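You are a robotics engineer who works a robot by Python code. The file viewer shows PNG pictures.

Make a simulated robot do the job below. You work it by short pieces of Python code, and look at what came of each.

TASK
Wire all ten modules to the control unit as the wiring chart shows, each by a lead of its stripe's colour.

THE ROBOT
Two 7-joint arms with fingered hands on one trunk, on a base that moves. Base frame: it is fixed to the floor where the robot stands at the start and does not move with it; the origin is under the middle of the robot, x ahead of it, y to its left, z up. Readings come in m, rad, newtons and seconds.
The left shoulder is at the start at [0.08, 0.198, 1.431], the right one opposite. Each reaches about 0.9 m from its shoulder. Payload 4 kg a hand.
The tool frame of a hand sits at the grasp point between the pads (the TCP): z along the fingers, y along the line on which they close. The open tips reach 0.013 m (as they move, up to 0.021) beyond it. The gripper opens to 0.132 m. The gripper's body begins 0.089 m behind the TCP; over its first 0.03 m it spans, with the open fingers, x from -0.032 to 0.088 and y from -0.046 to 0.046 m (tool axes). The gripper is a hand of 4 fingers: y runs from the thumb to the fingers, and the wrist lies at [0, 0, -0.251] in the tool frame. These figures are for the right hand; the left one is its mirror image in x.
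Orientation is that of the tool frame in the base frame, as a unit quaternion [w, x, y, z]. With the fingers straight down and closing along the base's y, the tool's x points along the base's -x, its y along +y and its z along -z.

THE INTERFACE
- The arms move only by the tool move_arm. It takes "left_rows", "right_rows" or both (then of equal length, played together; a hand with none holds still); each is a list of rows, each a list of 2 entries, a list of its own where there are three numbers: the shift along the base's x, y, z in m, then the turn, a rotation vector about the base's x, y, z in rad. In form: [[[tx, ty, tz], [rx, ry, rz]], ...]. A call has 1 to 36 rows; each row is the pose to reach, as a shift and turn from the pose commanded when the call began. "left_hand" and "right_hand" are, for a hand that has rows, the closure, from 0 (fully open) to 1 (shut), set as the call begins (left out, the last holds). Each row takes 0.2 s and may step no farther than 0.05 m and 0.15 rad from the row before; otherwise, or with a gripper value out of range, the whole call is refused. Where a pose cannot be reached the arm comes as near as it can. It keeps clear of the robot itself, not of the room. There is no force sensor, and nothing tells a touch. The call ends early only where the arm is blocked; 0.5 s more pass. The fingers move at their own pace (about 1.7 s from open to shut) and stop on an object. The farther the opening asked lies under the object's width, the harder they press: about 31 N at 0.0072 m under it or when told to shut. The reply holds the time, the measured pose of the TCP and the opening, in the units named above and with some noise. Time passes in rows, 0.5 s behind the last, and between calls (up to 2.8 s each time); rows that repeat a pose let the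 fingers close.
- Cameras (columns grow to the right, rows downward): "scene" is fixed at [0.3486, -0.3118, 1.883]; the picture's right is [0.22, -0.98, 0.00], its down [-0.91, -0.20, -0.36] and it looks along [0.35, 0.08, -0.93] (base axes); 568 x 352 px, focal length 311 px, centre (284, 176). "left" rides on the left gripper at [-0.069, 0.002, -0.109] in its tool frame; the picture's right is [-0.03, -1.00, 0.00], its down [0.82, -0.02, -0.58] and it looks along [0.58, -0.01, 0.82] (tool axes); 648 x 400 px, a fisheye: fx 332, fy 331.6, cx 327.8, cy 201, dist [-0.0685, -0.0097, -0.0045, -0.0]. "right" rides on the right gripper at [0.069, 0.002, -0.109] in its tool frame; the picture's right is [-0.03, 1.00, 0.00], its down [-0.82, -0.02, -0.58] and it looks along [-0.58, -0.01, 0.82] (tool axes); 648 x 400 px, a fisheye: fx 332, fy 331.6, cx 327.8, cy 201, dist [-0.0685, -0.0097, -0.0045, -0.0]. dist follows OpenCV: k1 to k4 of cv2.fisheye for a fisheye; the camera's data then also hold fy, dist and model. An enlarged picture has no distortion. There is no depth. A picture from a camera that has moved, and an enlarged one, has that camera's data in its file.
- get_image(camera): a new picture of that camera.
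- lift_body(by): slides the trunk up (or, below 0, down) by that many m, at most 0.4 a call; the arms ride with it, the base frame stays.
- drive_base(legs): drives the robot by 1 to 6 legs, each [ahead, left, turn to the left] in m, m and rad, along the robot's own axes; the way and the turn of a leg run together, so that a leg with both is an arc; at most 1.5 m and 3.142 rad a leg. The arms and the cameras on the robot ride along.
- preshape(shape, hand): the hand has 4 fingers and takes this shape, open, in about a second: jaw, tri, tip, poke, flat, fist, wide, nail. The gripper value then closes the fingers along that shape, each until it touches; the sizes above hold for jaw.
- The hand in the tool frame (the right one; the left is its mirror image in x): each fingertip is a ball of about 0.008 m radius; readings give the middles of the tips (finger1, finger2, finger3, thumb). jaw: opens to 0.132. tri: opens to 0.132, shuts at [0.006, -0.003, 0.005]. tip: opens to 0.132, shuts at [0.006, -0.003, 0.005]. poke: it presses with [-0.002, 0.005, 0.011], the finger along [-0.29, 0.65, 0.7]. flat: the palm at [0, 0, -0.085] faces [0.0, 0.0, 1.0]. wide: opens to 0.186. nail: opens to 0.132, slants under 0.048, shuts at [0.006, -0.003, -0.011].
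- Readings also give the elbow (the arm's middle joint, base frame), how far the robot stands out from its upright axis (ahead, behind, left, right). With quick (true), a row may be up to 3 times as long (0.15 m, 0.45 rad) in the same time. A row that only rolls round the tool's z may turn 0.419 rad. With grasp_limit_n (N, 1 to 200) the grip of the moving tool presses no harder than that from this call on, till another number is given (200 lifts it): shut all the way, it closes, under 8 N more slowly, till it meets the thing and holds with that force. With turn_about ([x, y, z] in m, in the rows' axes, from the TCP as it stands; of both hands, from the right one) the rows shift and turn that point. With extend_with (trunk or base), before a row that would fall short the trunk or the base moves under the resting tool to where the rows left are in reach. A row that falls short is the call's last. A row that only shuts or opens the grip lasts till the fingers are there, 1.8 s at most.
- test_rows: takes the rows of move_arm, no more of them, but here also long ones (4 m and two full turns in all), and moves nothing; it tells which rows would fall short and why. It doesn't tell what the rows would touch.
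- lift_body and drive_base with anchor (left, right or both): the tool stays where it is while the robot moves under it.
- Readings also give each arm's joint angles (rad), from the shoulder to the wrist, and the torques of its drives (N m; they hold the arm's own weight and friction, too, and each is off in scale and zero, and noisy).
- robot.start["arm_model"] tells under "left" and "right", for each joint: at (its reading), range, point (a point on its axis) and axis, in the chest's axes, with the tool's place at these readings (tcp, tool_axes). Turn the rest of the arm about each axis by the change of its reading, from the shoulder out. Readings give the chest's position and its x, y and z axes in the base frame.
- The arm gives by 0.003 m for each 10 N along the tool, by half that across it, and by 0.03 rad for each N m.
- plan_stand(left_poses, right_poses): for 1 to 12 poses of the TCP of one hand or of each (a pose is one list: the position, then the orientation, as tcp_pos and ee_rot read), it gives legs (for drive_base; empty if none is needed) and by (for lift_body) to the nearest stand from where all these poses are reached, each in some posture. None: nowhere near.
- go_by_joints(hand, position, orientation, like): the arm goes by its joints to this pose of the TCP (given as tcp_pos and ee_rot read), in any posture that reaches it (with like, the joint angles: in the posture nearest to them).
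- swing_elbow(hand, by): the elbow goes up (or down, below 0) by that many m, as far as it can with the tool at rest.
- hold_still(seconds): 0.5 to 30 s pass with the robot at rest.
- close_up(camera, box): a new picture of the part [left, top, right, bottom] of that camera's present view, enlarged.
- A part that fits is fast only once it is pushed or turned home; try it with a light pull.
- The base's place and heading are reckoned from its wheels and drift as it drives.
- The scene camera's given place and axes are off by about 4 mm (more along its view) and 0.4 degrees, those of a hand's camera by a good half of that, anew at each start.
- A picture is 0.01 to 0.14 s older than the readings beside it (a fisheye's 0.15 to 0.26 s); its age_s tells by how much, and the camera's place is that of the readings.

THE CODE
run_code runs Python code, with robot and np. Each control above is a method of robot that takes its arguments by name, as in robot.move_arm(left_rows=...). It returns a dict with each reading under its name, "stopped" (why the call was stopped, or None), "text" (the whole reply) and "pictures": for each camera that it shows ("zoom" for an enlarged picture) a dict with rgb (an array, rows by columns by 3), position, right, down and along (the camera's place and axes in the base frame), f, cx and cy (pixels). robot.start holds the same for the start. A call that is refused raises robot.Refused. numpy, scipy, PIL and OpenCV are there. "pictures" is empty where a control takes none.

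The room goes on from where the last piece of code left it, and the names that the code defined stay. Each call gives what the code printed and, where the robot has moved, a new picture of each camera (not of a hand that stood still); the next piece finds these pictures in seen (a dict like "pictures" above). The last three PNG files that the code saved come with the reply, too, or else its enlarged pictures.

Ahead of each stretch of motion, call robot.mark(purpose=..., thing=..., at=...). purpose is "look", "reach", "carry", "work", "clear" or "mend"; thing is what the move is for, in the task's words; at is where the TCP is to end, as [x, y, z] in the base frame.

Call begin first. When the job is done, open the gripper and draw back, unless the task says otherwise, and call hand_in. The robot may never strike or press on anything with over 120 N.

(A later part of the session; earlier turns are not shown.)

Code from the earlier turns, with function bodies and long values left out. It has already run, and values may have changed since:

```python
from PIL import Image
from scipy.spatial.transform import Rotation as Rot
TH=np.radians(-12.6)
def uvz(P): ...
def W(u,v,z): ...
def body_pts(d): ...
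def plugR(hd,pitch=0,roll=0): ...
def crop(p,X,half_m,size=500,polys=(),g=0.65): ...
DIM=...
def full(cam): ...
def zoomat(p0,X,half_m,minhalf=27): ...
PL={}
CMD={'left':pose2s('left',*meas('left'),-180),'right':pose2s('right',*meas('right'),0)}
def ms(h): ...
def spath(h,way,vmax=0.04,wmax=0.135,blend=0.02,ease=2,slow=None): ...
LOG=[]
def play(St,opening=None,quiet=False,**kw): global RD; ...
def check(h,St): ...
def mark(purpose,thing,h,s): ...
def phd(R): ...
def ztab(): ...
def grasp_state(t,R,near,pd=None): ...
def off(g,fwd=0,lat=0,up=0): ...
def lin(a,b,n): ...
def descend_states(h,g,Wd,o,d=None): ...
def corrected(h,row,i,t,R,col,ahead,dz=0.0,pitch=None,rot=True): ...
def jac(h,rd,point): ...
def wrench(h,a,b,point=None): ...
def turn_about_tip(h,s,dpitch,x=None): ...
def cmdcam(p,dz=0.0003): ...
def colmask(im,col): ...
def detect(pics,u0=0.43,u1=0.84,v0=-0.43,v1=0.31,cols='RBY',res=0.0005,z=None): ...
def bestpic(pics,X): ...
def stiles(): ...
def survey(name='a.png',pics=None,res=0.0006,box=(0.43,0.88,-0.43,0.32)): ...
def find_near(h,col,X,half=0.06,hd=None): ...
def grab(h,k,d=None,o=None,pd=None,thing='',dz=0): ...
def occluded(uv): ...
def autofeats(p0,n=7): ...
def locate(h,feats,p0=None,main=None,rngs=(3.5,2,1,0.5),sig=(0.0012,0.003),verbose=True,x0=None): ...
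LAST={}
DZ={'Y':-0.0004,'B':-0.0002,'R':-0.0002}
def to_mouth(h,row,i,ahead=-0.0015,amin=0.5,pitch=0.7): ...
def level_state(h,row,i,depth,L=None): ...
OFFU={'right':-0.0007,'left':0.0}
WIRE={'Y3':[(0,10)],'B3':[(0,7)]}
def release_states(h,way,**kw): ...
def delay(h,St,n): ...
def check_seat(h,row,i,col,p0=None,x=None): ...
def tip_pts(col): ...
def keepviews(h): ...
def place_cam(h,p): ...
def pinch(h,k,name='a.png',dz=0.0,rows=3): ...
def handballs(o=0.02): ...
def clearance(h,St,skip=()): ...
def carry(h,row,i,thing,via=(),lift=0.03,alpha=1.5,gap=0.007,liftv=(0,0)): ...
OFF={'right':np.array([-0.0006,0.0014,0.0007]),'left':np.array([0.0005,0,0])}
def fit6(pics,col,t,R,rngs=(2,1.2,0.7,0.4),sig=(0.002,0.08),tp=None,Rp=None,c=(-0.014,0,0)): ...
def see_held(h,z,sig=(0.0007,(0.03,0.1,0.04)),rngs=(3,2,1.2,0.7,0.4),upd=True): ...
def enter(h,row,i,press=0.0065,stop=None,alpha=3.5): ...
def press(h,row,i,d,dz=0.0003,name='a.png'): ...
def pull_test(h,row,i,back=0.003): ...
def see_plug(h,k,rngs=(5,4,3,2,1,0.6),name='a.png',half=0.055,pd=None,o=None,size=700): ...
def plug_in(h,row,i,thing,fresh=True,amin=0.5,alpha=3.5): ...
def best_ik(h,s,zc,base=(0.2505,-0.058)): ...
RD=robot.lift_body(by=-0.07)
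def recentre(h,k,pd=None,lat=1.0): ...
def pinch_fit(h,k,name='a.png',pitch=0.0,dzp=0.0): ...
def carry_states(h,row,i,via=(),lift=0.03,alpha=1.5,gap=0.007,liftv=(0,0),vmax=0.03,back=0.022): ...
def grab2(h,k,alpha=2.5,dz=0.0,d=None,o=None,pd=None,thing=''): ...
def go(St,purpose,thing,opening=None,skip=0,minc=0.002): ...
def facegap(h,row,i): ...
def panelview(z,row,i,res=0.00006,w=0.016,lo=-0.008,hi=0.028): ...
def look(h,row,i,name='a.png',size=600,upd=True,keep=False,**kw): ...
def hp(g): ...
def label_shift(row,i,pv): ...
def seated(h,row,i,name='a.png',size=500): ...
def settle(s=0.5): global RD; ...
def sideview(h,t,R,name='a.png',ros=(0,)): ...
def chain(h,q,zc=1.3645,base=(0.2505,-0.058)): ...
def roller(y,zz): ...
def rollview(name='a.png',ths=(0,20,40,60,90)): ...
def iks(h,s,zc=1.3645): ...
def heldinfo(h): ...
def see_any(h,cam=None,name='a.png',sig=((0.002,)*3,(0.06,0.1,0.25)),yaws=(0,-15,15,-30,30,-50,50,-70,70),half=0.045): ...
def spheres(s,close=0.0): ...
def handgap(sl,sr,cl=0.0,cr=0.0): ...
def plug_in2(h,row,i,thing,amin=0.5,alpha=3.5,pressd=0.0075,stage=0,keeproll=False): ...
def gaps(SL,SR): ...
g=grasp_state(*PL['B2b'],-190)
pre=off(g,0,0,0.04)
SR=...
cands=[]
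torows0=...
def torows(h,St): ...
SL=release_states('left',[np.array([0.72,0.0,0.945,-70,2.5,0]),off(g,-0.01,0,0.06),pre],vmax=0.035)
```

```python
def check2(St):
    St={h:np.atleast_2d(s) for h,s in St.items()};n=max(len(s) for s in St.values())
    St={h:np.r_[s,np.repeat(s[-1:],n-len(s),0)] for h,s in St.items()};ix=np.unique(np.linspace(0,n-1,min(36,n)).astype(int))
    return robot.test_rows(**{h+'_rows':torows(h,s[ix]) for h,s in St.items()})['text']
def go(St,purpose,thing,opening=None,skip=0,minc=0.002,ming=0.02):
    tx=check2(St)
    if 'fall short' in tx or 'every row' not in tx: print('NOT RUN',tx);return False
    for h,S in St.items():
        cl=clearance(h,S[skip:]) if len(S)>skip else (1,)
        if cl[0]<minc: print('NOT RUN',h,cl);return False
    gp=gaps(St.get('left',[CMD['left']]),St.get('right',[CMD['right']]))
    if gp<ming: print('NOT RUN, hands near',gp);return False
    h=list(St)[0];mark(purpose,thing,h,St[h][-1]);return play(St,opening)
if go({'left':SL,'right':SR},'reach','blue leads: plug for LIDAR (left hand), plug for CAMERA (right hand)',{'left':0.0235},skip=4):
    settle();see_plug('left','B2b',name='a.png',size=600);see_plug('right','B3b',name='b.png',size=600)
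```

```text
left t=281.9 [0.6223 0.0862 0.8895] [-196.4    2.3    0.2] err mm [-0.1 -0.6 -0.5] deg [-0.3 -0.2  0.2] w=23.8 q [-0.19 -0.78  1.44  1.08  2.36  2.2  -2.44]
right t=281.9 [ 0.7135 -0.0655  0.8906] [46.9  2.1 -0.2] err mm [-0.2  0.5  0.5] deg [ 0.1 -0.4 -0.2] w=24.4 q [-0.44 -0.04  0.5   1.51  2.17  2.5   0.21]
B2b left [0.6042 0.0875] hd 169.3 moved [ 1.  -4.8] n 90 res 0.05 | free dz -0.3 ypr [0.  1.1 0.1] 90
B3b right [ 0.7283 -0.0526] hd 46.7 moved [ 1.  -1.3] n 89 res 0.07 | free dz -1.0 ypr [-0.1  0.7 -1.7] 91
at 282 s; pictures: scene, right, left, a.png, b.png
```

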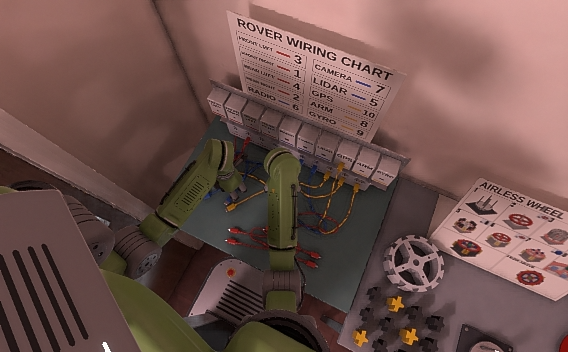

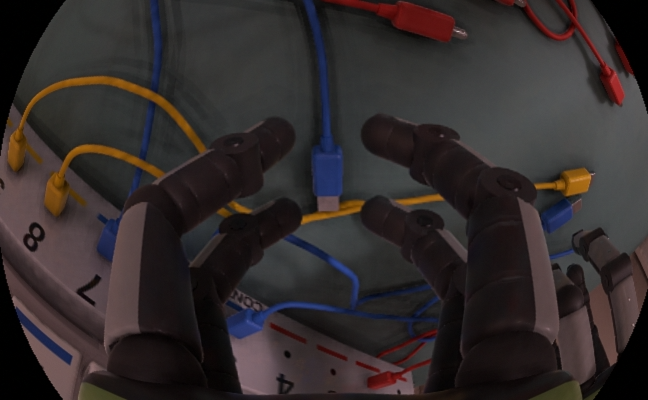

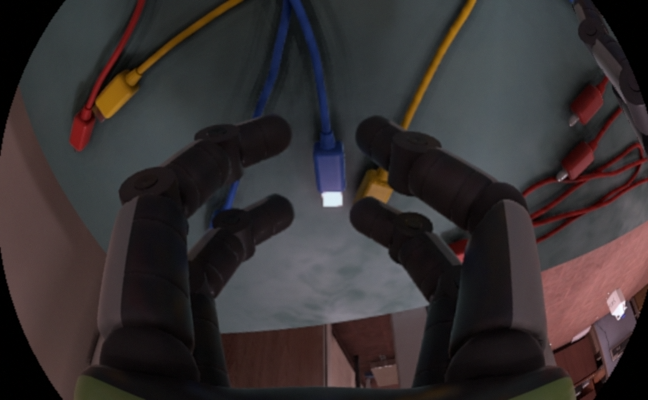

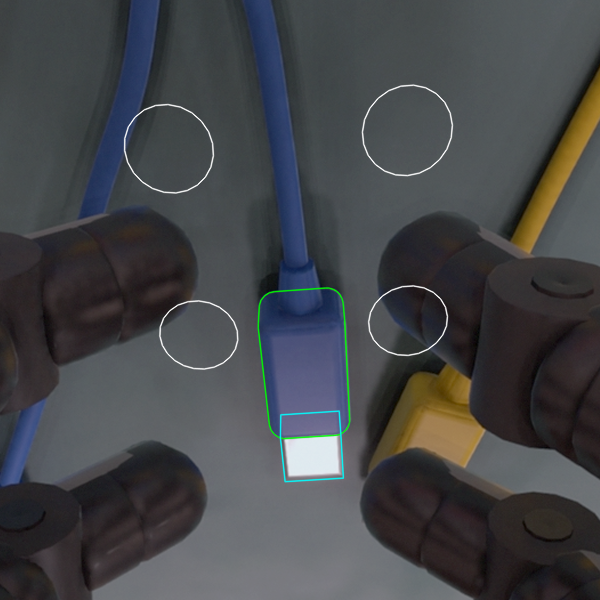

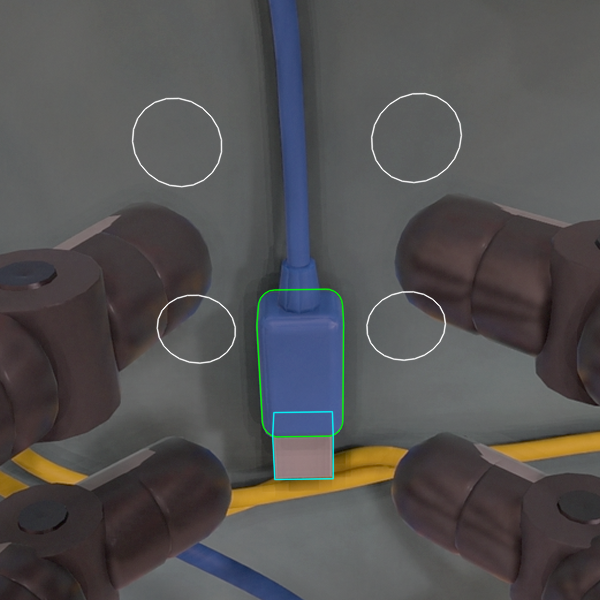

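```python
def grab_both(K,thing,alpha={},dz={},d={},lat={},pd={}):
    St={};G={}
    for h,k in K.items():
        g=grasp_state(*PL[k],CMD[h][3],pd.get(h));g[4]=alpha.get(h,2.5);g[2]+=dz.get(h,0);g=off(g,0,lat.get(h,0));G[h]=g;Wd=DIM[k[0]]['W']
        St[h]=descend_states(h,g,Wd,Wd+0.0075,d.get(h))
    h0=list(K)[0];mark('reach',thing,h0,G[h0]);b=LOG[-1]
    if not play(St,quiet=True): return False
    F={h:wrench(h,b,LOG[-1])[0].round(1) for h in K};print('landing force',F)
    if any(f[2]<-6 for f in F.values()): print('LANDED ON SOMETHING');return False
    play({h:[off(G[h],0,-lat.get(h,0))]*3 for h in K},{h:DIM[k[0]]['W']-0.0075 for h,k in K.items()},quiet=True)
    for j,(h,k) in enumerate(K.items()):
        print(h,(np.array(RD[h+'_fingertips'])[:,1]*1000).round(1),wrench(h,b,LOG[-1])[0].round(1));pinch_fit(h,k,'ab'[j]+'.png')
    return True
grab_both({'left':'B2b','right':'B3b'},'blue leads: plug for LIDAR (left hand), plug for CAMERA (right hand)',lat={'left':0.001})
```

```text
landing force {'left': array([ 0.2, -0.6, -1.9]), 'right': array([ 0.7,  0.7, -0.8])}
left [  6.   12.  -14.6  -7.2] [ 0.1 -0.  -0.4]
first [19.81 -0.05 -4.51  0.27 -2.41 -0.38] 68
held [19.78 -0.02 -4.67  0.35 -3.73 -0.12] n 65 res 0.78
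right [  4.   14.2 -14.3  -6.4] [ 0.   0.2 -0.4]
first [21.36  0.44 -5.61 -0.17 -2.38  0.21] 64
held [21.51  0.46 -5.91  0.01 -2.72 -0.42] n 50 res 1.14
at 286 s; pictures: scene, right, left, a.png, b.png
```

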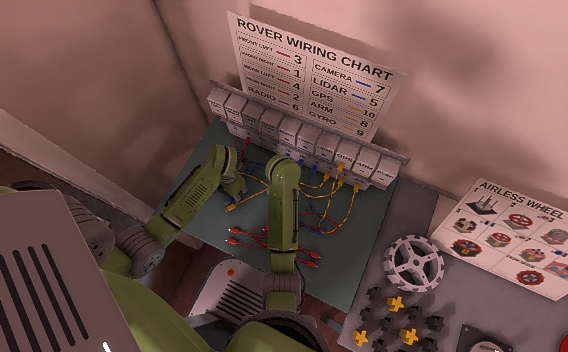

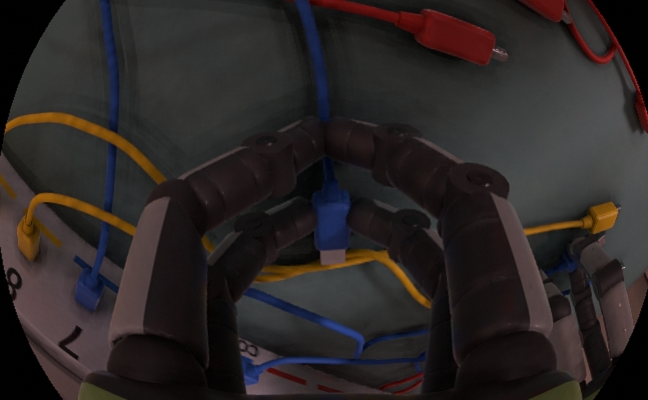

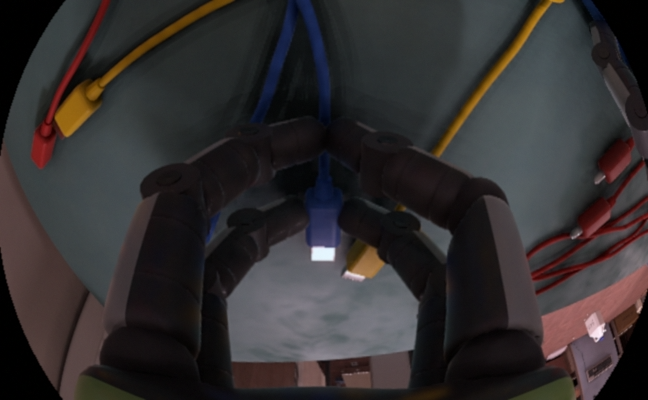

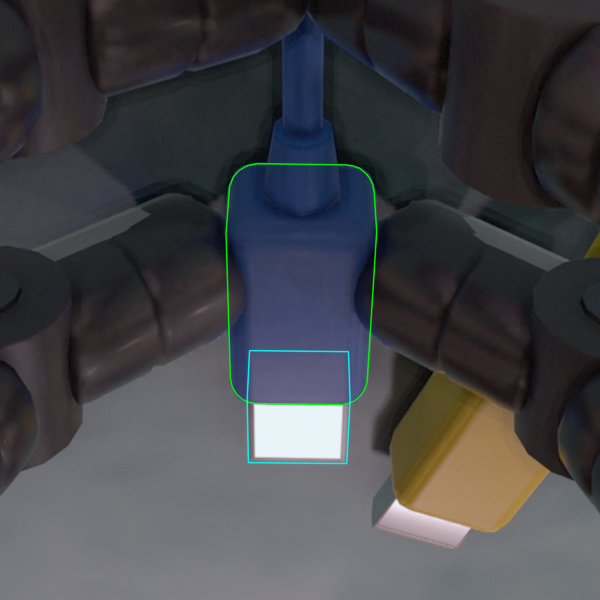

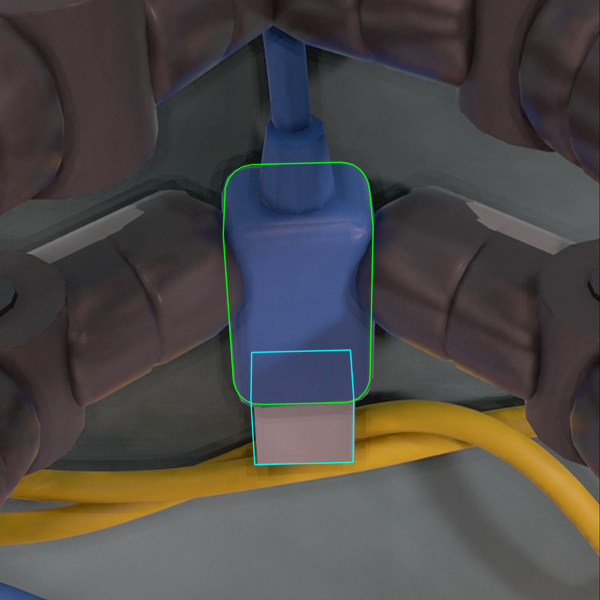

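```python
OFF['right']=np.array([-0.0008,0.0008,0.0004])
SR=carry_states('right',1,6,via=[[0.73,-0.085,0.96,20,3,0]],lift=0.035,liftv=(-0.004,-0.004),gap=0.004,alpha=0.0)
if go({'right':SR},'carry','blue lead to CAMERA'):
    settle();look('right',1,6,'a.png')
```

```text
end [ 0.8046 -0.0929  0.9944  0.1731  3.417   0.4191] rows 11 clearance (0.0282, 'rack', 10, 12) every row is in reach

right t=288.3 [ 0.8019 -0.0921  0.9935] [0.2 3.  0.3] err mm [-2.7  0.8 -0.8] deg [ 0.  -0.5 -0.1] w=9.0 q [-0.35  0.17  0.75  1.2   1.85  2.84  0.64]
locate [-0.7  1.  -0.3] +- [0.13 0.12 0.12] [-0.7 -0.5 -0.2] h1.6:16/0.3 s1.9:24/0.1 h1.9:28/0.3 s1.3:28/0.3 h1.3:24/0.3 s1.10:28/0.1 h1.10:28/0.3 s1.2:28/0.1 h1.2:24/0.2 s0.2:18/0.2
held [21.31  0.63 -4.29  1.23  2.52 -2.31] n 54 res 0.59
tip: ahead -4.95 left 0.05 up 2.96 | front face: ahead -17.88 left -0.22 up 1.67 | yaw 1.2 pitch 5.7 roll -2.0
hand-CMD [-1.4  0.4  0.6  0.  -0.3 -0. ]
at 290 s; pictures: scene, right, a.png
```

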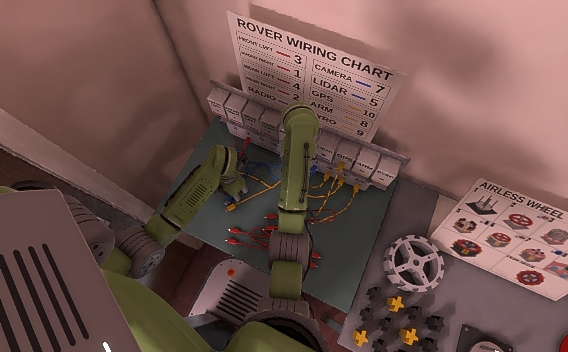

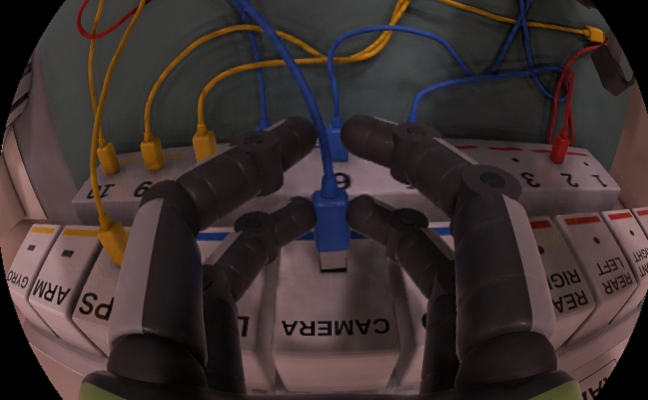

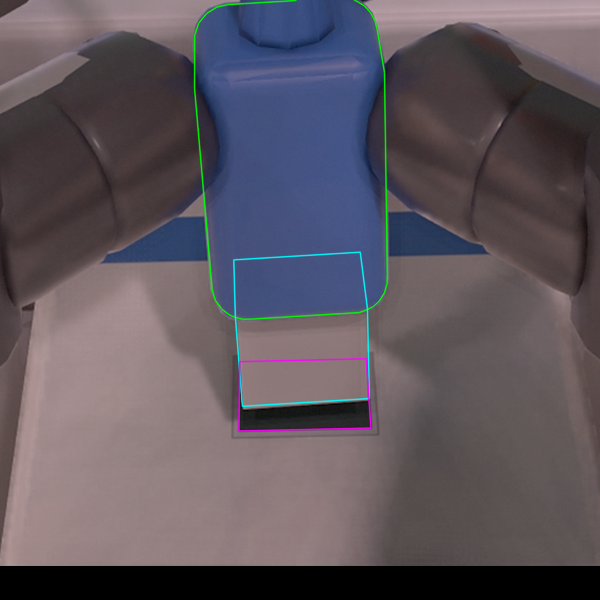

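```python
L=LAST['right'];s=corrected('right',1,6,L['t'],L['R'],'B',-0.003,DZ['B'],1.5);print(s,clearance('right',s+[0.016,0,0,0,0,0]))
tx=check('right',lin(CMD['right'],s,3)+[s+[0.024,0,0,0,0,0]]);print(tx.split('\n')[0])
if 'every row' in tx:
    if plug_in2('right',1,6,'blue lead, plug into CAMERA',amin=-0.8,alpha=1.5): WIRE['B3'].append((1,6))
```

```text
[ 0.8067 -0.0924  0.9937 -0.9693 -0.8071  2.2814] (0.0058, 'rack', 0, 4)
every row is in reach
right t=291.5 [ 0.8053 -0.0924  0.9941] [-0.8 -1.4  2.1] err mm [-1.5 -0.   0.3] deg [ 0.2 -0.6 -0.1] w=9.3 q [-0.32  0.19  0.83  1.03  1.91  2.85  0.65]
locate [-0.7 -0.4 -0.6] +- [0.26 0.11 0.24] [ 0.8  1.2 -0.1] h1.6:16/0.1 s1.9:25/0.1 h1.9:28/0.2 s1.3:28/0.3 h1.3:24/0.3 s1.10:28/0.1 h1.10:28/0.2 s1.2:28/0.1 h1.2:24/0.2
held [21.62  0.53 -3.44  1.14  5.16 -2.05] n 57 res 0.44
tip: ahead -3.06 left -0.29 up 1.63 | front face: ahead -16.03 left -0.27 up 0.76 | yaw -0.1 pitch 3.9 roll 0.2
hand-CMD [-1.7  0.2  1.1  0.1 -0.5 -0.1]
right t=293.2 [ 0.8053 -0.0916  0.9926] [-0.9 -1.3  2.2] err mm [-1.5  0.5  0.7] deg [-0.  -0.5  0. ] w=9.3 q [-0.32  0.18  0.84  1.01  1.97  2.78  0.7 ]
locate [-0.6  0.1 -0.8] +- [0.15 0.11 0.12] [-0.4  1.5  0.9] h1.6:17/0.1 s1.9:24/0.1 h1.9:28/0.2 s1.3:28/0.3 h1.3:24/0.4 s0.6:18/0.1 s1.10:27/0.3 h1.10:28/0.3 s1.2:28/0.1 h1.2:24/0.2
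held [21.61  0.44 -3.33  1.08  5.7  -2.01] n 55 res 0.35
tip: ahead -2.91 left -0.56 up -0.26 | front face: ahead -15.87 left -0.53 up -1.27 | yaw -0.2 pitch 4.5 roll 0.2
hand-CMD [-1.6 -0.2  0.8  0.1 -0.5  0. ]
mouth force [0.9 0.2 0.4]
locate [-0.5  1.2 -0. ] +- [0.27 0.11 0.23] [ 0.3  1.5 -0.8] h1.6:19/0.2 s1.9:24/0.2 h1.9:28/0.1 s1.3:26/0.2 h1.3:24/0.3 s1.10:26/0.3 h1.10:28/0.2 s1.2:28/0.2 h1.2:24/0.2
held [21.51  0.36 -3.62  1.15  5.58 -2.19] n 53 res 0.35
tip: ahead 3.19 left 0.04 up -0.64 | front face: ahead -9.77 left 0.07 up -1.62 | yaw -0.1 pitch 4.4 roll 0.0
hand-CMD [-1.5 -0.1  0.7  0.  -0.5  0. ]
push force [14.6  1.  -0.3]
locate [-2.1  1.7  0.6] +- [0.12 0.39 0.12] [-0.2  1.8 -1.2] s1.9:24/0.0 h1.9:28/0.2 s1.3:26/0.3 h1.3:24/0.4 s1.10:26/0.4 h1.10:28/0.4 s0.3:28/0.1 h0.3:24/0.2 s1.2:28/0.2 h1.2:24/0.3
held [20.29  0.36 -6.03  1.24 -1.29 -1.76] n 62 res 0.57
tip: ahead 13.02 left -0.15 up -1.12 | front face: ahead 0.02 left -0.21 up -0.94 | yaw 0.3 pitch -0.8 roll 0.2
hand-CMD [-8.3 -0.4 -0.3  0.1 -1.  -0.1]
label shift left -0.1 up 0.0 match 0.96
gap mm 0.88 (raw 0.88)
locate [-1.3  1.1 -0.1] +- [0.12 0.38 0.11] [ 2.6  2.3 -1.1] s1.9:24/0.1 h1.9:28/0.2 s1.3:26/0.2 h1.3:24/0.4 s1.10:26/0.3 h1.10:28/0.3 s0.3:28/0.1 h0.3:24/0.3 s1.2:28/0.2 h1.2:24/0.2
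held [21.1   0.44 -6.49  0.95 -3.68 -1.64] n 59 res 0.27
tip: ahead 13.12 left -0.03 up -0.93 | front face: ahead 0.13 left -0.04 up -0.38 | yaw 0.1 pitch -2.4 roll 0.3
hand-CMD [ 1.5 -0.3  0.4  0.1 -0.3 -0.1]
label shift left 0.1 up 0.0 match 0.96
gap mm 0.23 (raw 0.23)
pull force [-8.  -0.5  4.1]
SEATED 1 6
at 299 s; pictures: scene, right, a.png
```

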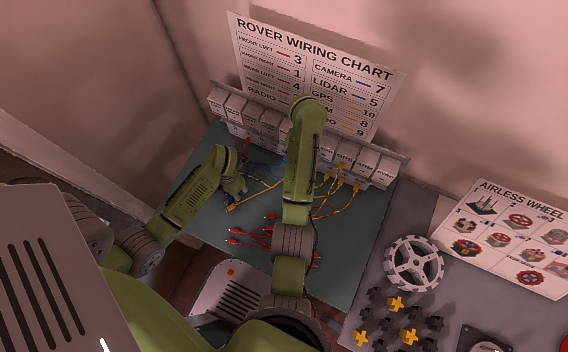

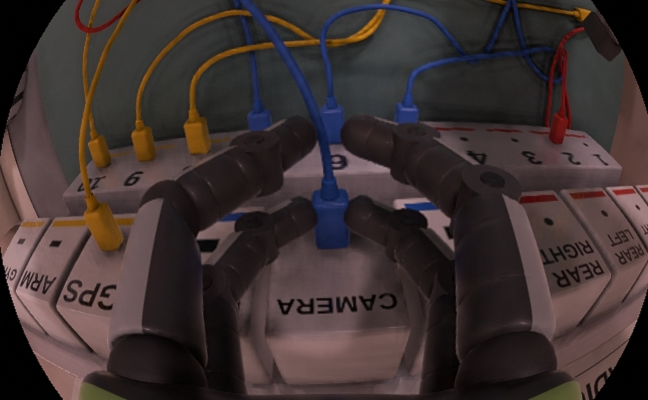

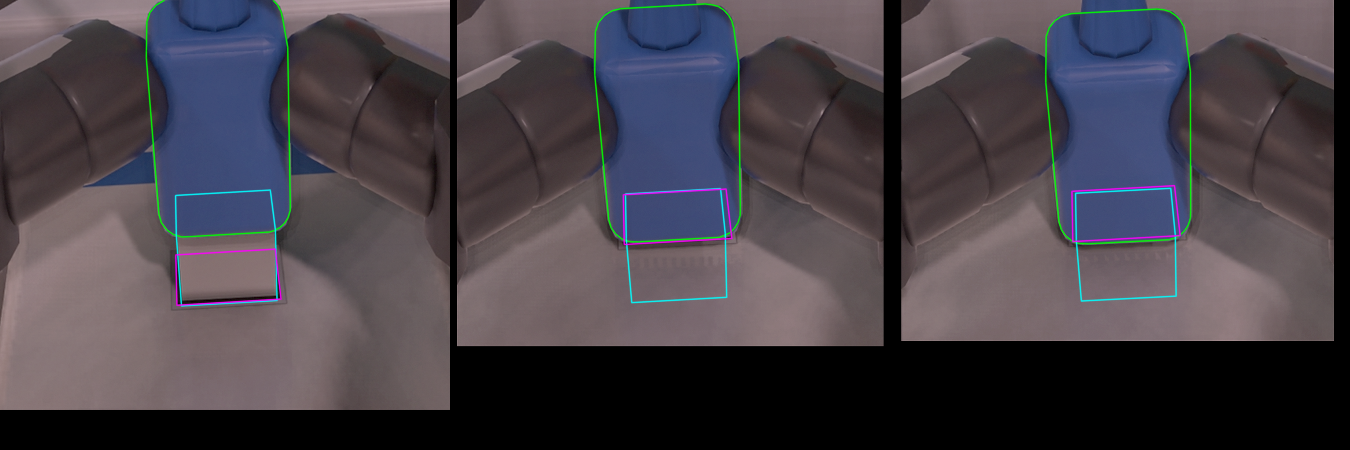

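```python
OFFU['right']=-0.0015
SR=release_states('right',[np.array([0.72,-0.2,1.03,25,8,0]),np.array([0.65,-0.38,0.97,70,2.5,0])],vmax=0.04)
OFF['left']=np.array([-0.0008,0.0,-0.0004])
SL=carry_states('left',1,7,via=[[0.655,0.04,0.935,-150,2.5,0],[0.70,-0.06,1.0,-85,3,0],[0.74,-0.15,1.01,-25,3,0]],lift=0.035,gap=0.004,alpha=-1.5)
SL=delay('left',SL,3);print(len(SL),len(SR),gaps(SL,SR))
if go({'left':SL,'right':SR},'carry','blue lead to LIDAR',{'right':0.0235},skip=4):
    settle();look('left',1,7,'a.png');print(wrench('left',LOG[-3],LOG[-1])[0].round(1))
```

```text
end [ 0.8065 -0.1555  0.9937 -0.1502  4.4308  0.1476] rows 29 clearance (0.0156, (1, 8), 28, 10) left hand would fall short: row 18, 19, 20, 21, 22, 23, 24, 25, 26, 27, 28, 29 (row 18: the arm would meet the other arm; short by 0.01 m and 0.105 rad; no clear posture reaches the last pose from here; it does with the base 0.0 m ahead and 0.1 to the left and the trunk moved by -0.15; with extend_with the robot looks for a place from which the rows are in reach)
left fingertips at the last pose, as now bent (base frame): [[0.715, -0.332, 0.991], [0.75, -0.341, 0.994], [0.755, -0.315, 0.994], [0.719, -0.308, 0.991]]
32 14 0.1063
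NOT RUN right hand would fall short: row 10 (row 10: the arm would meet the robot's body; short by 0.015 m and 0.052 rad; another posture of the arm reaches the last pose; with extend_with the robot looks for a place from which the rows are in reach)
left fingertips at the last pose, as now bent (base frame): [[0.715, -0.332, 0.991], [0.75, -0.341, 0.994], [0.755, -0.315, 0.994], [0.719, -0.308, 0.991]]
right fingertips at the last pose, as now bent (base frame): [[0.521, -0.536, 0.97], [0.539, -0.505, 0.971], [0.561, -0.519, 0.971], [0.541, -0.549, 0.97]]
at 299 s; pictures: scene
```

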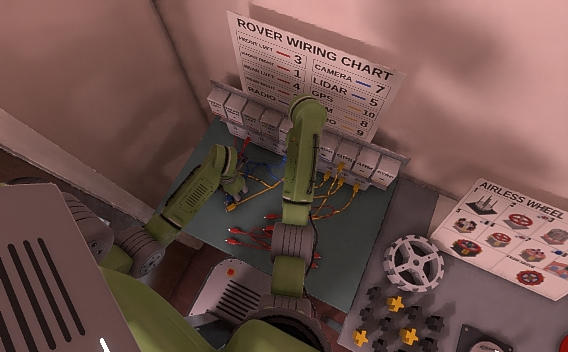

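```python
for way in ([[0.765,-0.2,1.032,10,2.5,0],[0.72,-0.32,1.0,35,2.5,0],[0.67,-0.39,0.96,60,2.5,0]],[[0.78,-0.22,1.032,5,4,0],[0.75,-0.34,1.0,20,2.5,0],[0.69,-0.39,0.96,40,2.5,0]]):
    SR=release_states('right',[np.array(w,float) for w in way],vmax=0.04)
    if go({'left':SL,'right':SR},'carry','blue lead to LIDAR',{'right':0.0235},skip=4):
        settle();look('left',1,7,'a.png');print(wrench('left',LOG[-3],LOG[-1])[0].round(1));break
```

```text
left t=307.0 [ 0.8054 -0.1554  0.9933] [-0.   4.3  0.1] err mm [-1.2  0.1 -0.3] deg [ 0.1 -0.2 -0. ] w=10.0 q [-0.6   0.56  0.24  1.24  2.    2.64  1.06]
right t=307.0 [ 0.6693 -0.3889  0.9614] [60.3  2.1 -0.3] err mm [-0.7  1.1  1.4] deg [ 0.3 -0.4 -0.3] w=24.6 q [ 0.46 -0.61  1.47  1.04  2.25  2.43 -0.86]
locate [-0.  -1.2 -1.4] +- [0.11 0.1  0.1 ] [1.3 0.5 1.9] h1.7:16/0.2 s1.4:28/0.2 h1.4:24/0.3 s1.10:28/0.1 h1.10:28/0.1 s1.3:28/0.1 h1.3:24/0.4 s0.3:28/0.2 h0.3:24/0.2 s1.2:28/0.1 h1.2:24/0.2
held [19.66 -0.81 -4.27 -0.75 -1.92 -0.47] n 55 res 0.31
tip: ahead -3.64 left -0.40 up 0.43 | front face: ahead -16.63 left -0.18 up -0.09 | yaw -1.0 pitch 2.3 roll -0.1
hand-CMD [-0.3  0.6 -0.8  0.1 -0.2  0.1]
[ 1.1 -1.8  9.3]
at 310 s; pictures: scene, right, left, a.png
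```

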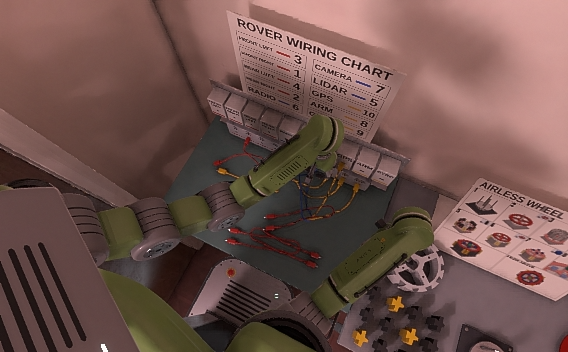

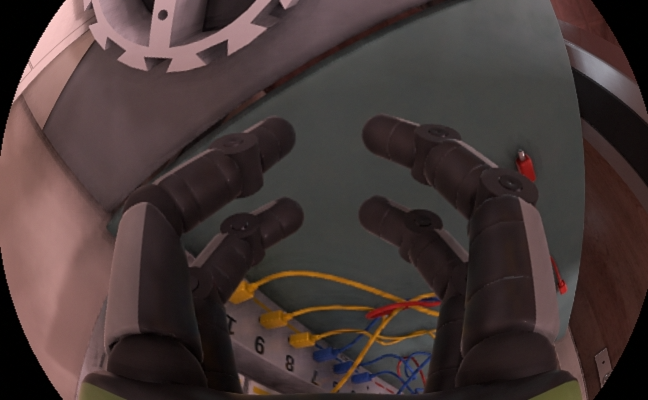

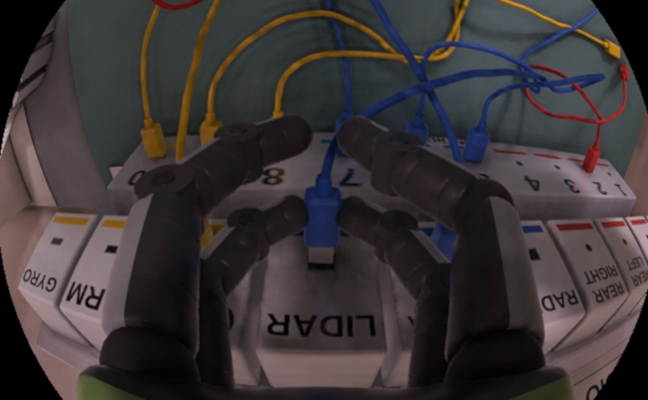

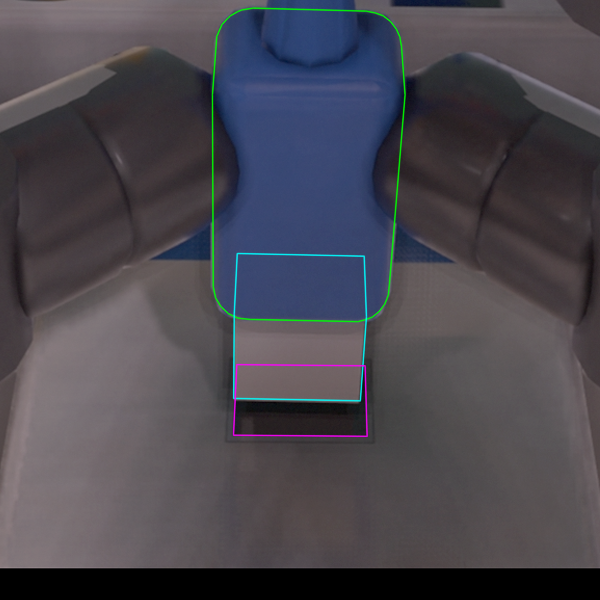

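```python
if plug_in2('left',1,7,'blue lead, plug into LIDAR'): WIRE['B2'].append((1,7))
print(WIRE);C=survey('b.png',res=0.0006,box=(0.45,0.88,-0.43,0.32))
```

```text
mouth force [ 0.9 -0.3  0.4]
locate [ 1.1 -0.1 -0. ] +- [0.12 0.15 0.1 ] [1.  1.6 1.2] h1.7:11/0.1 s1.10:28/0.2 h1.10:28/0.2 s1.4:28/0.2 h1.4:24/0.3 s1.3:28/0.1 h1.3:24/0.3 s0.3:28/0.2 h0.3:24/0.3 s0.2:19/0.2
held [19.6  -0.84 -4.74 -0.83 -2.84 -0.44] n 62 res 0.37
tip: ahead 2.92 left -0.37 up -0.83 | front face: ahead -10.08 left -0.14 up -1.14 | yaw -1.0 pitch 1.3 roll -0.1
hand-CMD [-0.5  0.2 -0.7  0.1 -0.3  0.1]
push force [12.5 -1.5  2.6]
locate [ 0.8 -0.6  0.6] +- [0.11 0.36 0.12] [0.3 2.3 1.1] s1.10:27/0.1 h1.10:28/0.1 s1.4:28/0.1 h1.4:24/0.3 s1.3:28/0.1 h1.3:24/0.3 s0.4:28/0.2 h0.4:24/0.2 s0.3:28/0.2 h0.3:24/0.2 s0.2:19/0.4
held [18.71 -0.08 -5.3   0.28 -3.9  -0.71] n 59 res 0.77
tip: ahead 13.99 left -0.26 up -1.34 | front face: ahead 0.99 left -0.30 up -1.30 | yaw 0.2 pitch -0.2 roll -0.4
hand-CMD [-6.2 -0.5 -1.9  0.3 -0.7  0.2]
label shift left 0.0 up 0.0 match 0.97
gap mm 0.24 (raw 0.24)
locate [1.  0.2 0.8] +- [0.11 0.36 0.12] [1.7 0.3 1.4] s1.10:28/0.1 h1.10:28/0.2 s1.4:28/0.1 h1.4:24/0.4 s1.3:28/0.1 h1.3:24/0.3 s0.4:28/0.3 h0.4:24/0.3 s0.3:28/0.2 h0.3:24/0.3 s0.2:19/0.3
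held [19.26 -0.49 -5.44 -0.24 -5.34 -1.21] n 58 res 0.47
tip: ahead 13.34 left -0.37 up -0.87 | front face: ahead 0.34 left -0.27 up -0.59 | yaw -0.4 pitch -1.2 roll -0.9
hand-CMD [ 0.8 -0.  -1.3  0.1 -0.3  0.2]
label shift left 0.0 up 0.1 match 0.97
gap mm 0.32 (raw 0.22)
pull force [-2.7  0.2  3.1]
SEATED 1 7
{'Y3': [(0, 10), (1, 8)], 'B3': [(0, 7), (1, 6)], 'R1': [(0, 2)], 'Y1': [(0, 8)], 'Y2': [(0, 9)], 'B2': [(0, 5), (1, 7)], 'B1': [(0, 6)]}
0 R [0.857  0.1359] 2 n 55 area 220
1 R [0.7071 0.2005] 134 n 34 area 478
2 R [ 0.6141 -0.0595] 122 n 58 area 434
3 R [ 0.5773 -0.0758] 124 n 59 area 432
4 R [ 0.5701 -0.2718] -86 n 52 area 439
5 R [ 0.539  -0.2723] -87 n 54 area 433
6 R [0.5222 0.0298] 106 n 54 area 434
7 R [0.488  0.0215] 105 n 51 area 428
8 Y [ 0.8473 -0.1876] -4 n 26 area 224
9 Y [ 0.8476 -0.2423] -8 n 22 area 219
10 Y [ 0.8508 -0.2966] 3 n 32 area 230
11 Y [0.694  0.1732] 97 n 41 area 577
at 315 s; pictures: scene, left, a.png, b.png
```

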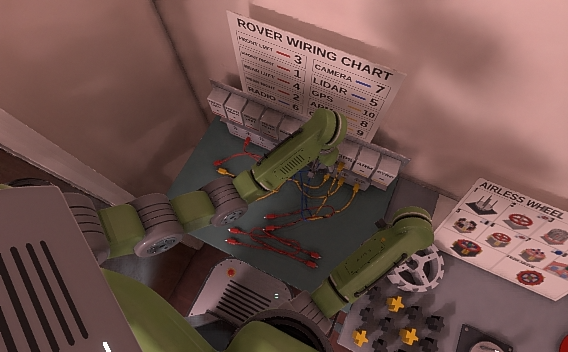

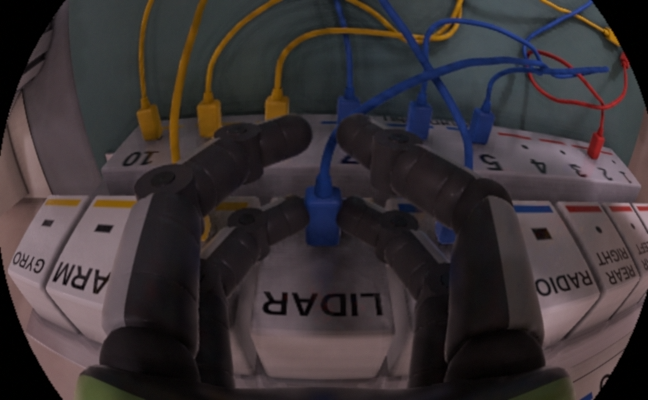

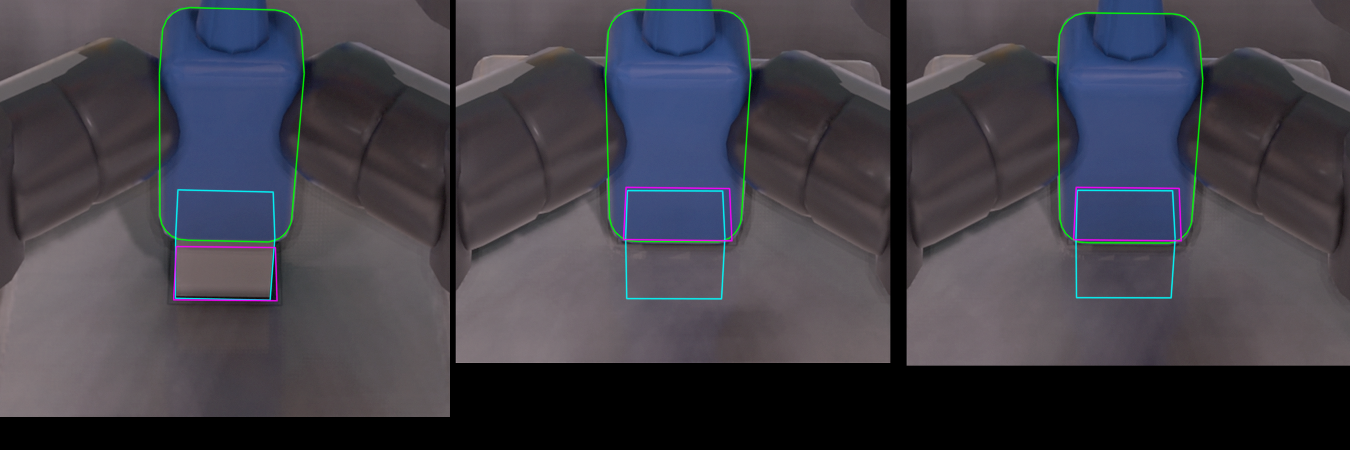

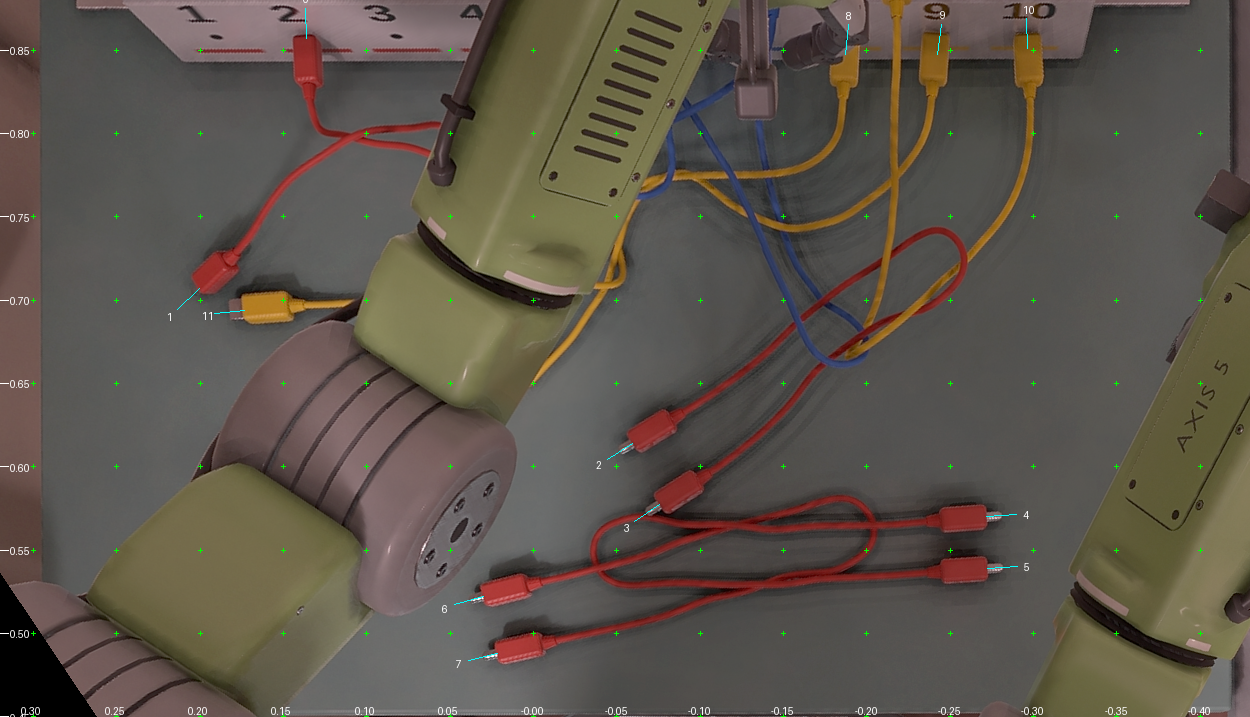

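```python
for k,j in dict(R1a=1,R4a=2,R4b=3,R3a=4,R3b=5,R2a=6,R2b=7,Y1b=11).items(): PL[k]=(C[j]['t'],C[j]['R'])
PL['B1b']=(W(0.578,0.174,ztab()+0.0065),plugR(TH+np.radians(142)))
for near in (140,-220):
    g=grasp_state(*PL['B1b'],near);pre=off(g,0,0,0.04)
    SL=release_states('left',[np.array([0.73,-0.06,1.025,0.25*g[3],2.5,0]),np.array([0.65,0.10,0.96,0.7*g[3],2.5,0]),pre],vmax=0.035)
    print(near,len(SL),check('left',np.r_[SL,[g]]).split('\n')[0][:200],[ (round(m,2),q.round(2)[[2,6]].tolist()) for m,q in iks('left',g,1.371) if q[5]>0][::3])
```

```text
140 24 every row is in reach [(np.float64(0.02), [-0.35, 2.98]), (np.float64(0.01), [-0.03, 2.99]), (np.float64(0.05), [1.24, -2.95]), (np.float64(0.11), [1.55, -2.85])]
-220 33 every row is in reach [(np.float64(0.02), [-0.35, 2.98]), (np.float64(0.01), [-0.03, 2.99]), (np.float64(0.05), [1.24, -2.95]), (np.float64(0.11), [1.55, -2.85])]
at 315 s; pictures: scene
```

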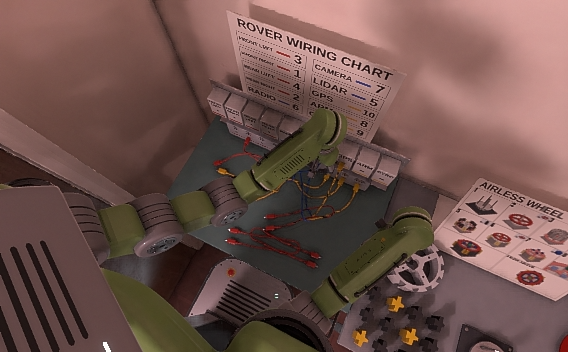

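```python
g=grasp_state(*PL['B1b'],140);g[3]=136;pre=off(g,0,0,0.04)
SL=release_states('left',[np.array([0.73,-0.06,1.025,34,2.5,0]),np.array([0.65,0.10,0.96,95,2.5,0]),pre],vmax=0.035)
if go({'left':SL},'reach','blue lead, plug for RADIO',{'left':0.0235},skip=4):
    settle();see_plug('left','B1b',name='a.png',size=600)
    C=survey('b.png',res=0.0005,box=(0.55,0.88,-0.33,0.25))
```

```text
left t=320.7 [0.5935 0.1604 0.8898] [136.    2.4   0.2] err mm [-0.3 -1.3 -0.2] deg [-0.  -0.1  0.2] w=24.5 q [ 0.   -0.56  0.77  1.72  2.09  2.55  2.9 ]
B1b left [0.5909 0.1872] hd 126.2 moved [12.9 13.2] n 27 res 0.22 | free dz -0.6 ypr [ 0.7  2.9 -0.1] 29
0 R [0.8472 0.1363] 8 n 20 area 238
1 R [0.7071 0.2012] 132 n 35 area 480
2 R [ 0.6142 -0.0594] 122 n 56 area 433
3 R [ 0.5775 -0.0757] 123 n 61 area 435
4 R [ 0.5701 -0.2718] -86 n 54 area 444
5 R [ 0.539  -0.2723] -87 n 55 area 434
6 R [0.5222 0.0299] 106 n 57 area 434
7 R [0.488  0.0215] 104 n 52 area 427
8 B [ 0.8507 -0.0251] -2 n 31 area 225
9 B [ 0.8461 -0.0745] 24 n 14 area 221
10 B [ 0.8381 -0.1467] -72 n 12 area 231
11 Y [ 0.8473 -0.1888] -8 n 30 area 230
12 Y [ 0.8474 -0.2422] -8 n 22 area 225
13 Y [ 0.8506 -0.2966] 3 n 31 area 227
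14 Y [0.5855 0.072 ] 133 n 53 area 517
at 321 s; pictures: scene, left, a.png, b.png
```

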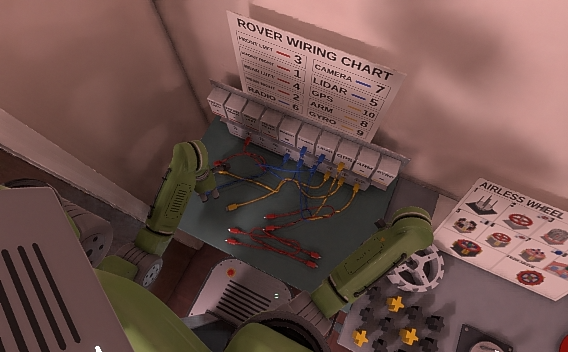

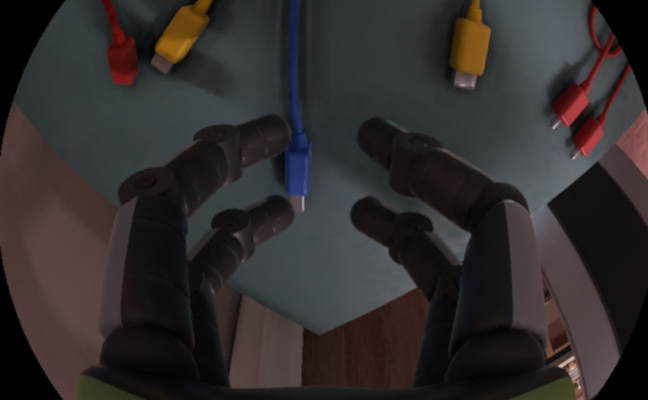

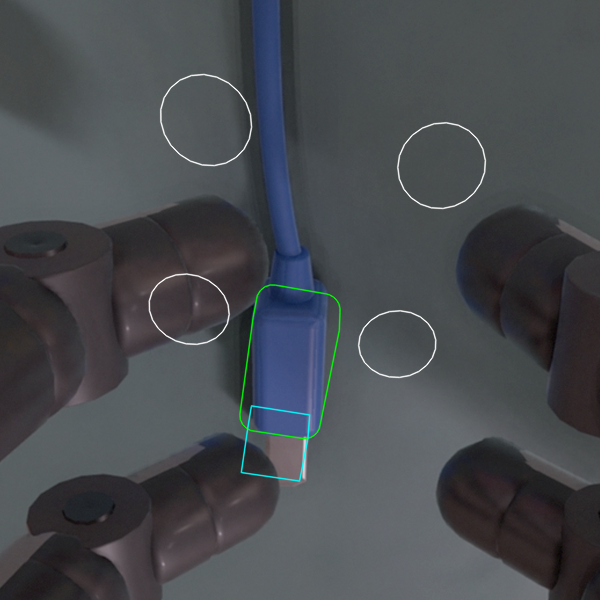

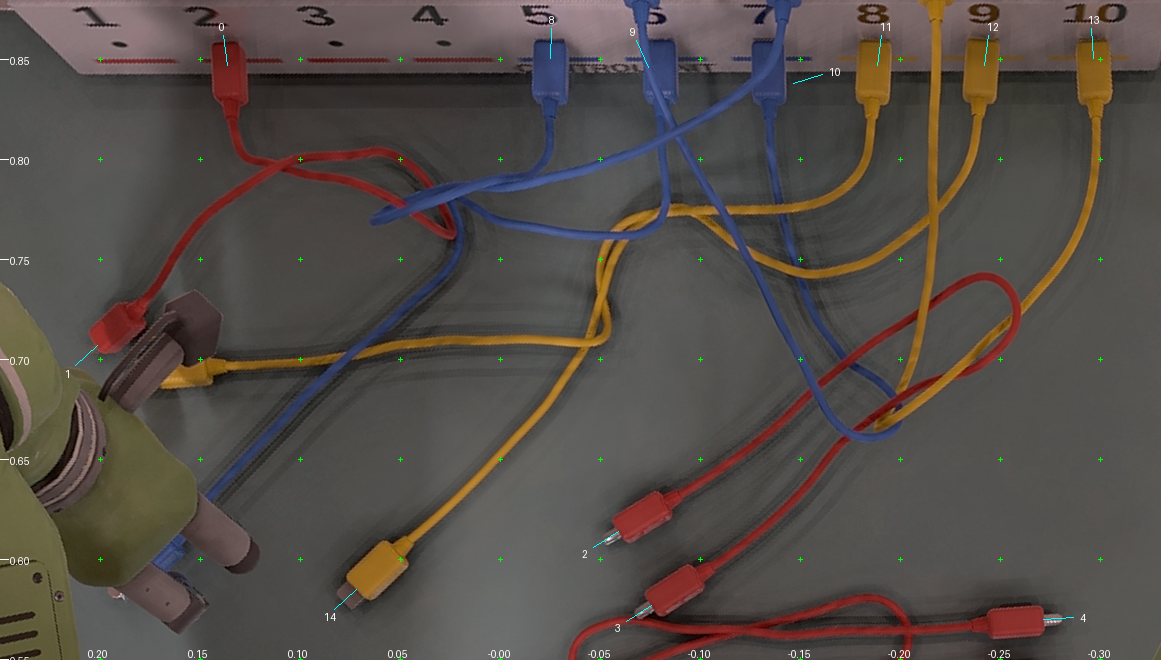

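```python
def fit_side(h,t,hd,col='B',half=0.05,rng=(-0.004,0,0.004)):
    p0=cmdcam(full(h));R0=plugR(TH+np.radians(hd));z=cmdcam(zoomat(p0,t-0.01*R0[:,0],half));res=[]
    for dx in rng:
      for dy in rng:
        res.append(fit6([z],col,np.r_[t[:2],ztab()+0.008]+R0[:,0]*dx+R0[:,1]*dy,plugR(TH+np.radians(hd),0,np.pi/2),(3,2,1.2,0.7,0.4),((0.004,0.004,0.0008),(0.08,0.2,0.02))))
    o=max(res,key=lambda o:o[2]);print('n',o[2],round(o[3],2),uvz(o[0]).round(4),Rot.from_matrix(plugR(TH).T@o[1]).as_euler('ZYX',degrees=True).round(1))
    Rf=plugR(TH+np.radians(phd(o[1])));a=np.linspace(0,2*np.pi,24);polys=[(o[0]+body_pts(DIM[col])@o[1].T,(0,255,0),True),(o[0]+tip_pts(col)@o[1].T,(0,255,255),True)]
    for xx in (0.0065,0.0425):
        for s_ in (1,-1): polys.append((o[0]+np.c_[xx+0.0075*np.cos(a),s_*0.016+0.0075*np.sin(a),a*0-0.003]@Rf.T,(255,255,255),False))
    Image.fromarray(crop(z,o[0],half,600,polys)).save('a.png');return o[0],o[1]
t6,R6=fit_side('left',W(0.590,0.187,0.848),135)
P6=uvz(t6);g1=off(np.array([P6[0],P6[1],ztab()+0.0088,phd(R6),0,0]),0.0055);g1[3]=phd(R6)-180;g1[4]=0;print(g1)
pre=g1+[0,0,0.04,0,0,0];S1=spath('left',[pre],vmax=0.03,wmax=0.3)
for HO in ([0.70,0.06,0.965,-80,0,90],[0.715,0.03,0.965,-85,0,90],[0.71,0.05,0.965,-70,0,90]):
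    HO=np.array(HO,float);St=spath('left',[pre,g1,g1+[0,0,0.022,0,0,8],(g1+HO)/2+[0,0,0.012,0,0,3],HO],vmax=0.03)
    print(HO,check('left',St).split('\n')[0][:200],[(round(m,2),q.round(2).tolist()) for m,q in iks('left',HO,1.371) if q[5]>0][3:4])
```

```text
n 84 0.93 [0.5907 0.1846 0.8479] [133.3  -0.   88.8]
[  0.5869   0.1886   0.8489 -46.74     0.       0.    ]
[  0.7     0.06    0.965 -80.      0.     90.   ] every row is in reach [(np.float64(0.42), [-0.77, -0.51, -0.03, 1.91, 1.12, 1.12, 1.51])]
[  0.715   0.03    0.965 -85.      0.     90.   ] every row is in reach [(np.float64(0.42), [-0.74, -0.47, -0.03, 1.88, 1.14, 0.99, 1.55])]
[  0.71    0.05    0.965 -70.      0.     90.   ] every row is in reach [(np.float64(0.42), [-0.89, -0.36, -0.03, 1.82, 1.09, 1.48, 1.3])]
at 321 s; pictures: scene, a.png
```

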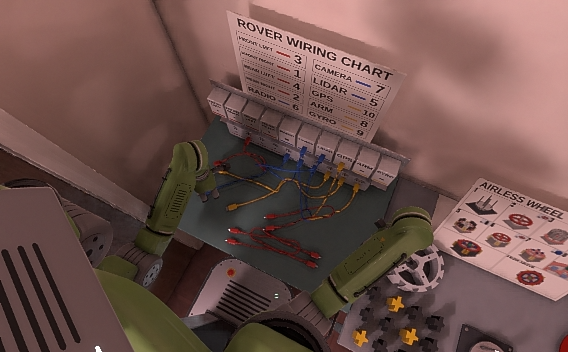

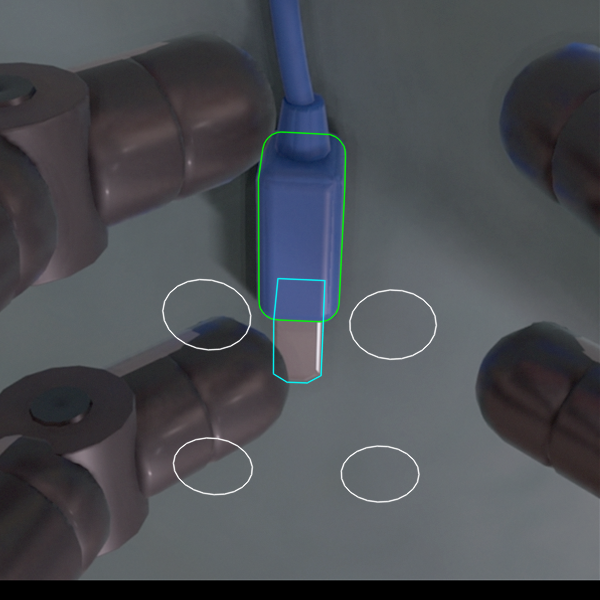

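```python
SL=spath('left',[pre],vmax=0.03,wmax=0.145,ease=1)
if go({'left':SL},'mend','blue lead, take its plug by the tip to turn it flat',{'left':0.016}):
    settle();t6,R6=fit_side('left',t6,phd(R6),rng=(-0.003,0,0.003))
```

```text
STOPPED stopped in row 17 (right hand): the arm was blocked; the commanded pose is now the measured one
time: 325.5
left_tcp_pos: [0.5968, 0.043, 0.895]
left_ee_rot: [0.002, 1.0, 0.029, 0.006]
left_width: 0.0158
left_shape: tip
left_fingertips: [[-0.0175, 0.0159, 0.0053], [0.0188, 0.0157, 0.0049], [0.019, -0.0163, 0.0053], [-0.0181, -0.0157, 0.0048]]
left_joint angles: [0.138, -0.871, 1.011, 1.686, 2.316, 2.281, 0.887]
left_joint torques: [3.82, -1.53, 9.2, 5.08, -0.11, -0.01, 0.1]
left_elbow: [0.2878, 0.0713, 1.1039]
right_tcp_pos: [0.5551, -0.5389, 0.9655]
right_ee_rot: [0.019, -0.403, 0.915, 0.005]
right_width: 0.0246
right_shape: jaw
right_fingertips: [[0.0177, 0.0195, 0.0051], [-0.0178, 0.019, 0.0055], [-0.0175, -0.0188, 0.005], [0.0181, -0.0203, 0.0049]]
right_joint angles: [0.459, -0.588, 1.429, 1.07, 2.236, 2.449, -0.873]
right_joint torques: [0.95, 6.89, 12.21, 7.31, 0.02, 0.11, 0.0]
right_elbow: [0.3129, -0.3579, 1.1471]
left joints allow a turn about the tool's z of: [0.524, -2.269]
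trunk travel left (down, up): [-0.784, 0.056]
robot x, y, heading: [0.2318, -0.111, -0.221]
stands out: [0.47, 0.275, 0.291, 0.438]
chest position: [0.2369, -0.1101, 1.375]
chest axes: [[0.9753, -0.2207, -0.0009], [0.2207, 0.9753, 0.0003], [0.0009, -0.0005, 1.0]]
stopped in row 17 (right hand): the arm was blocked; the commanded pose is now the measured one
at 326 s; pictures: scene, left
```

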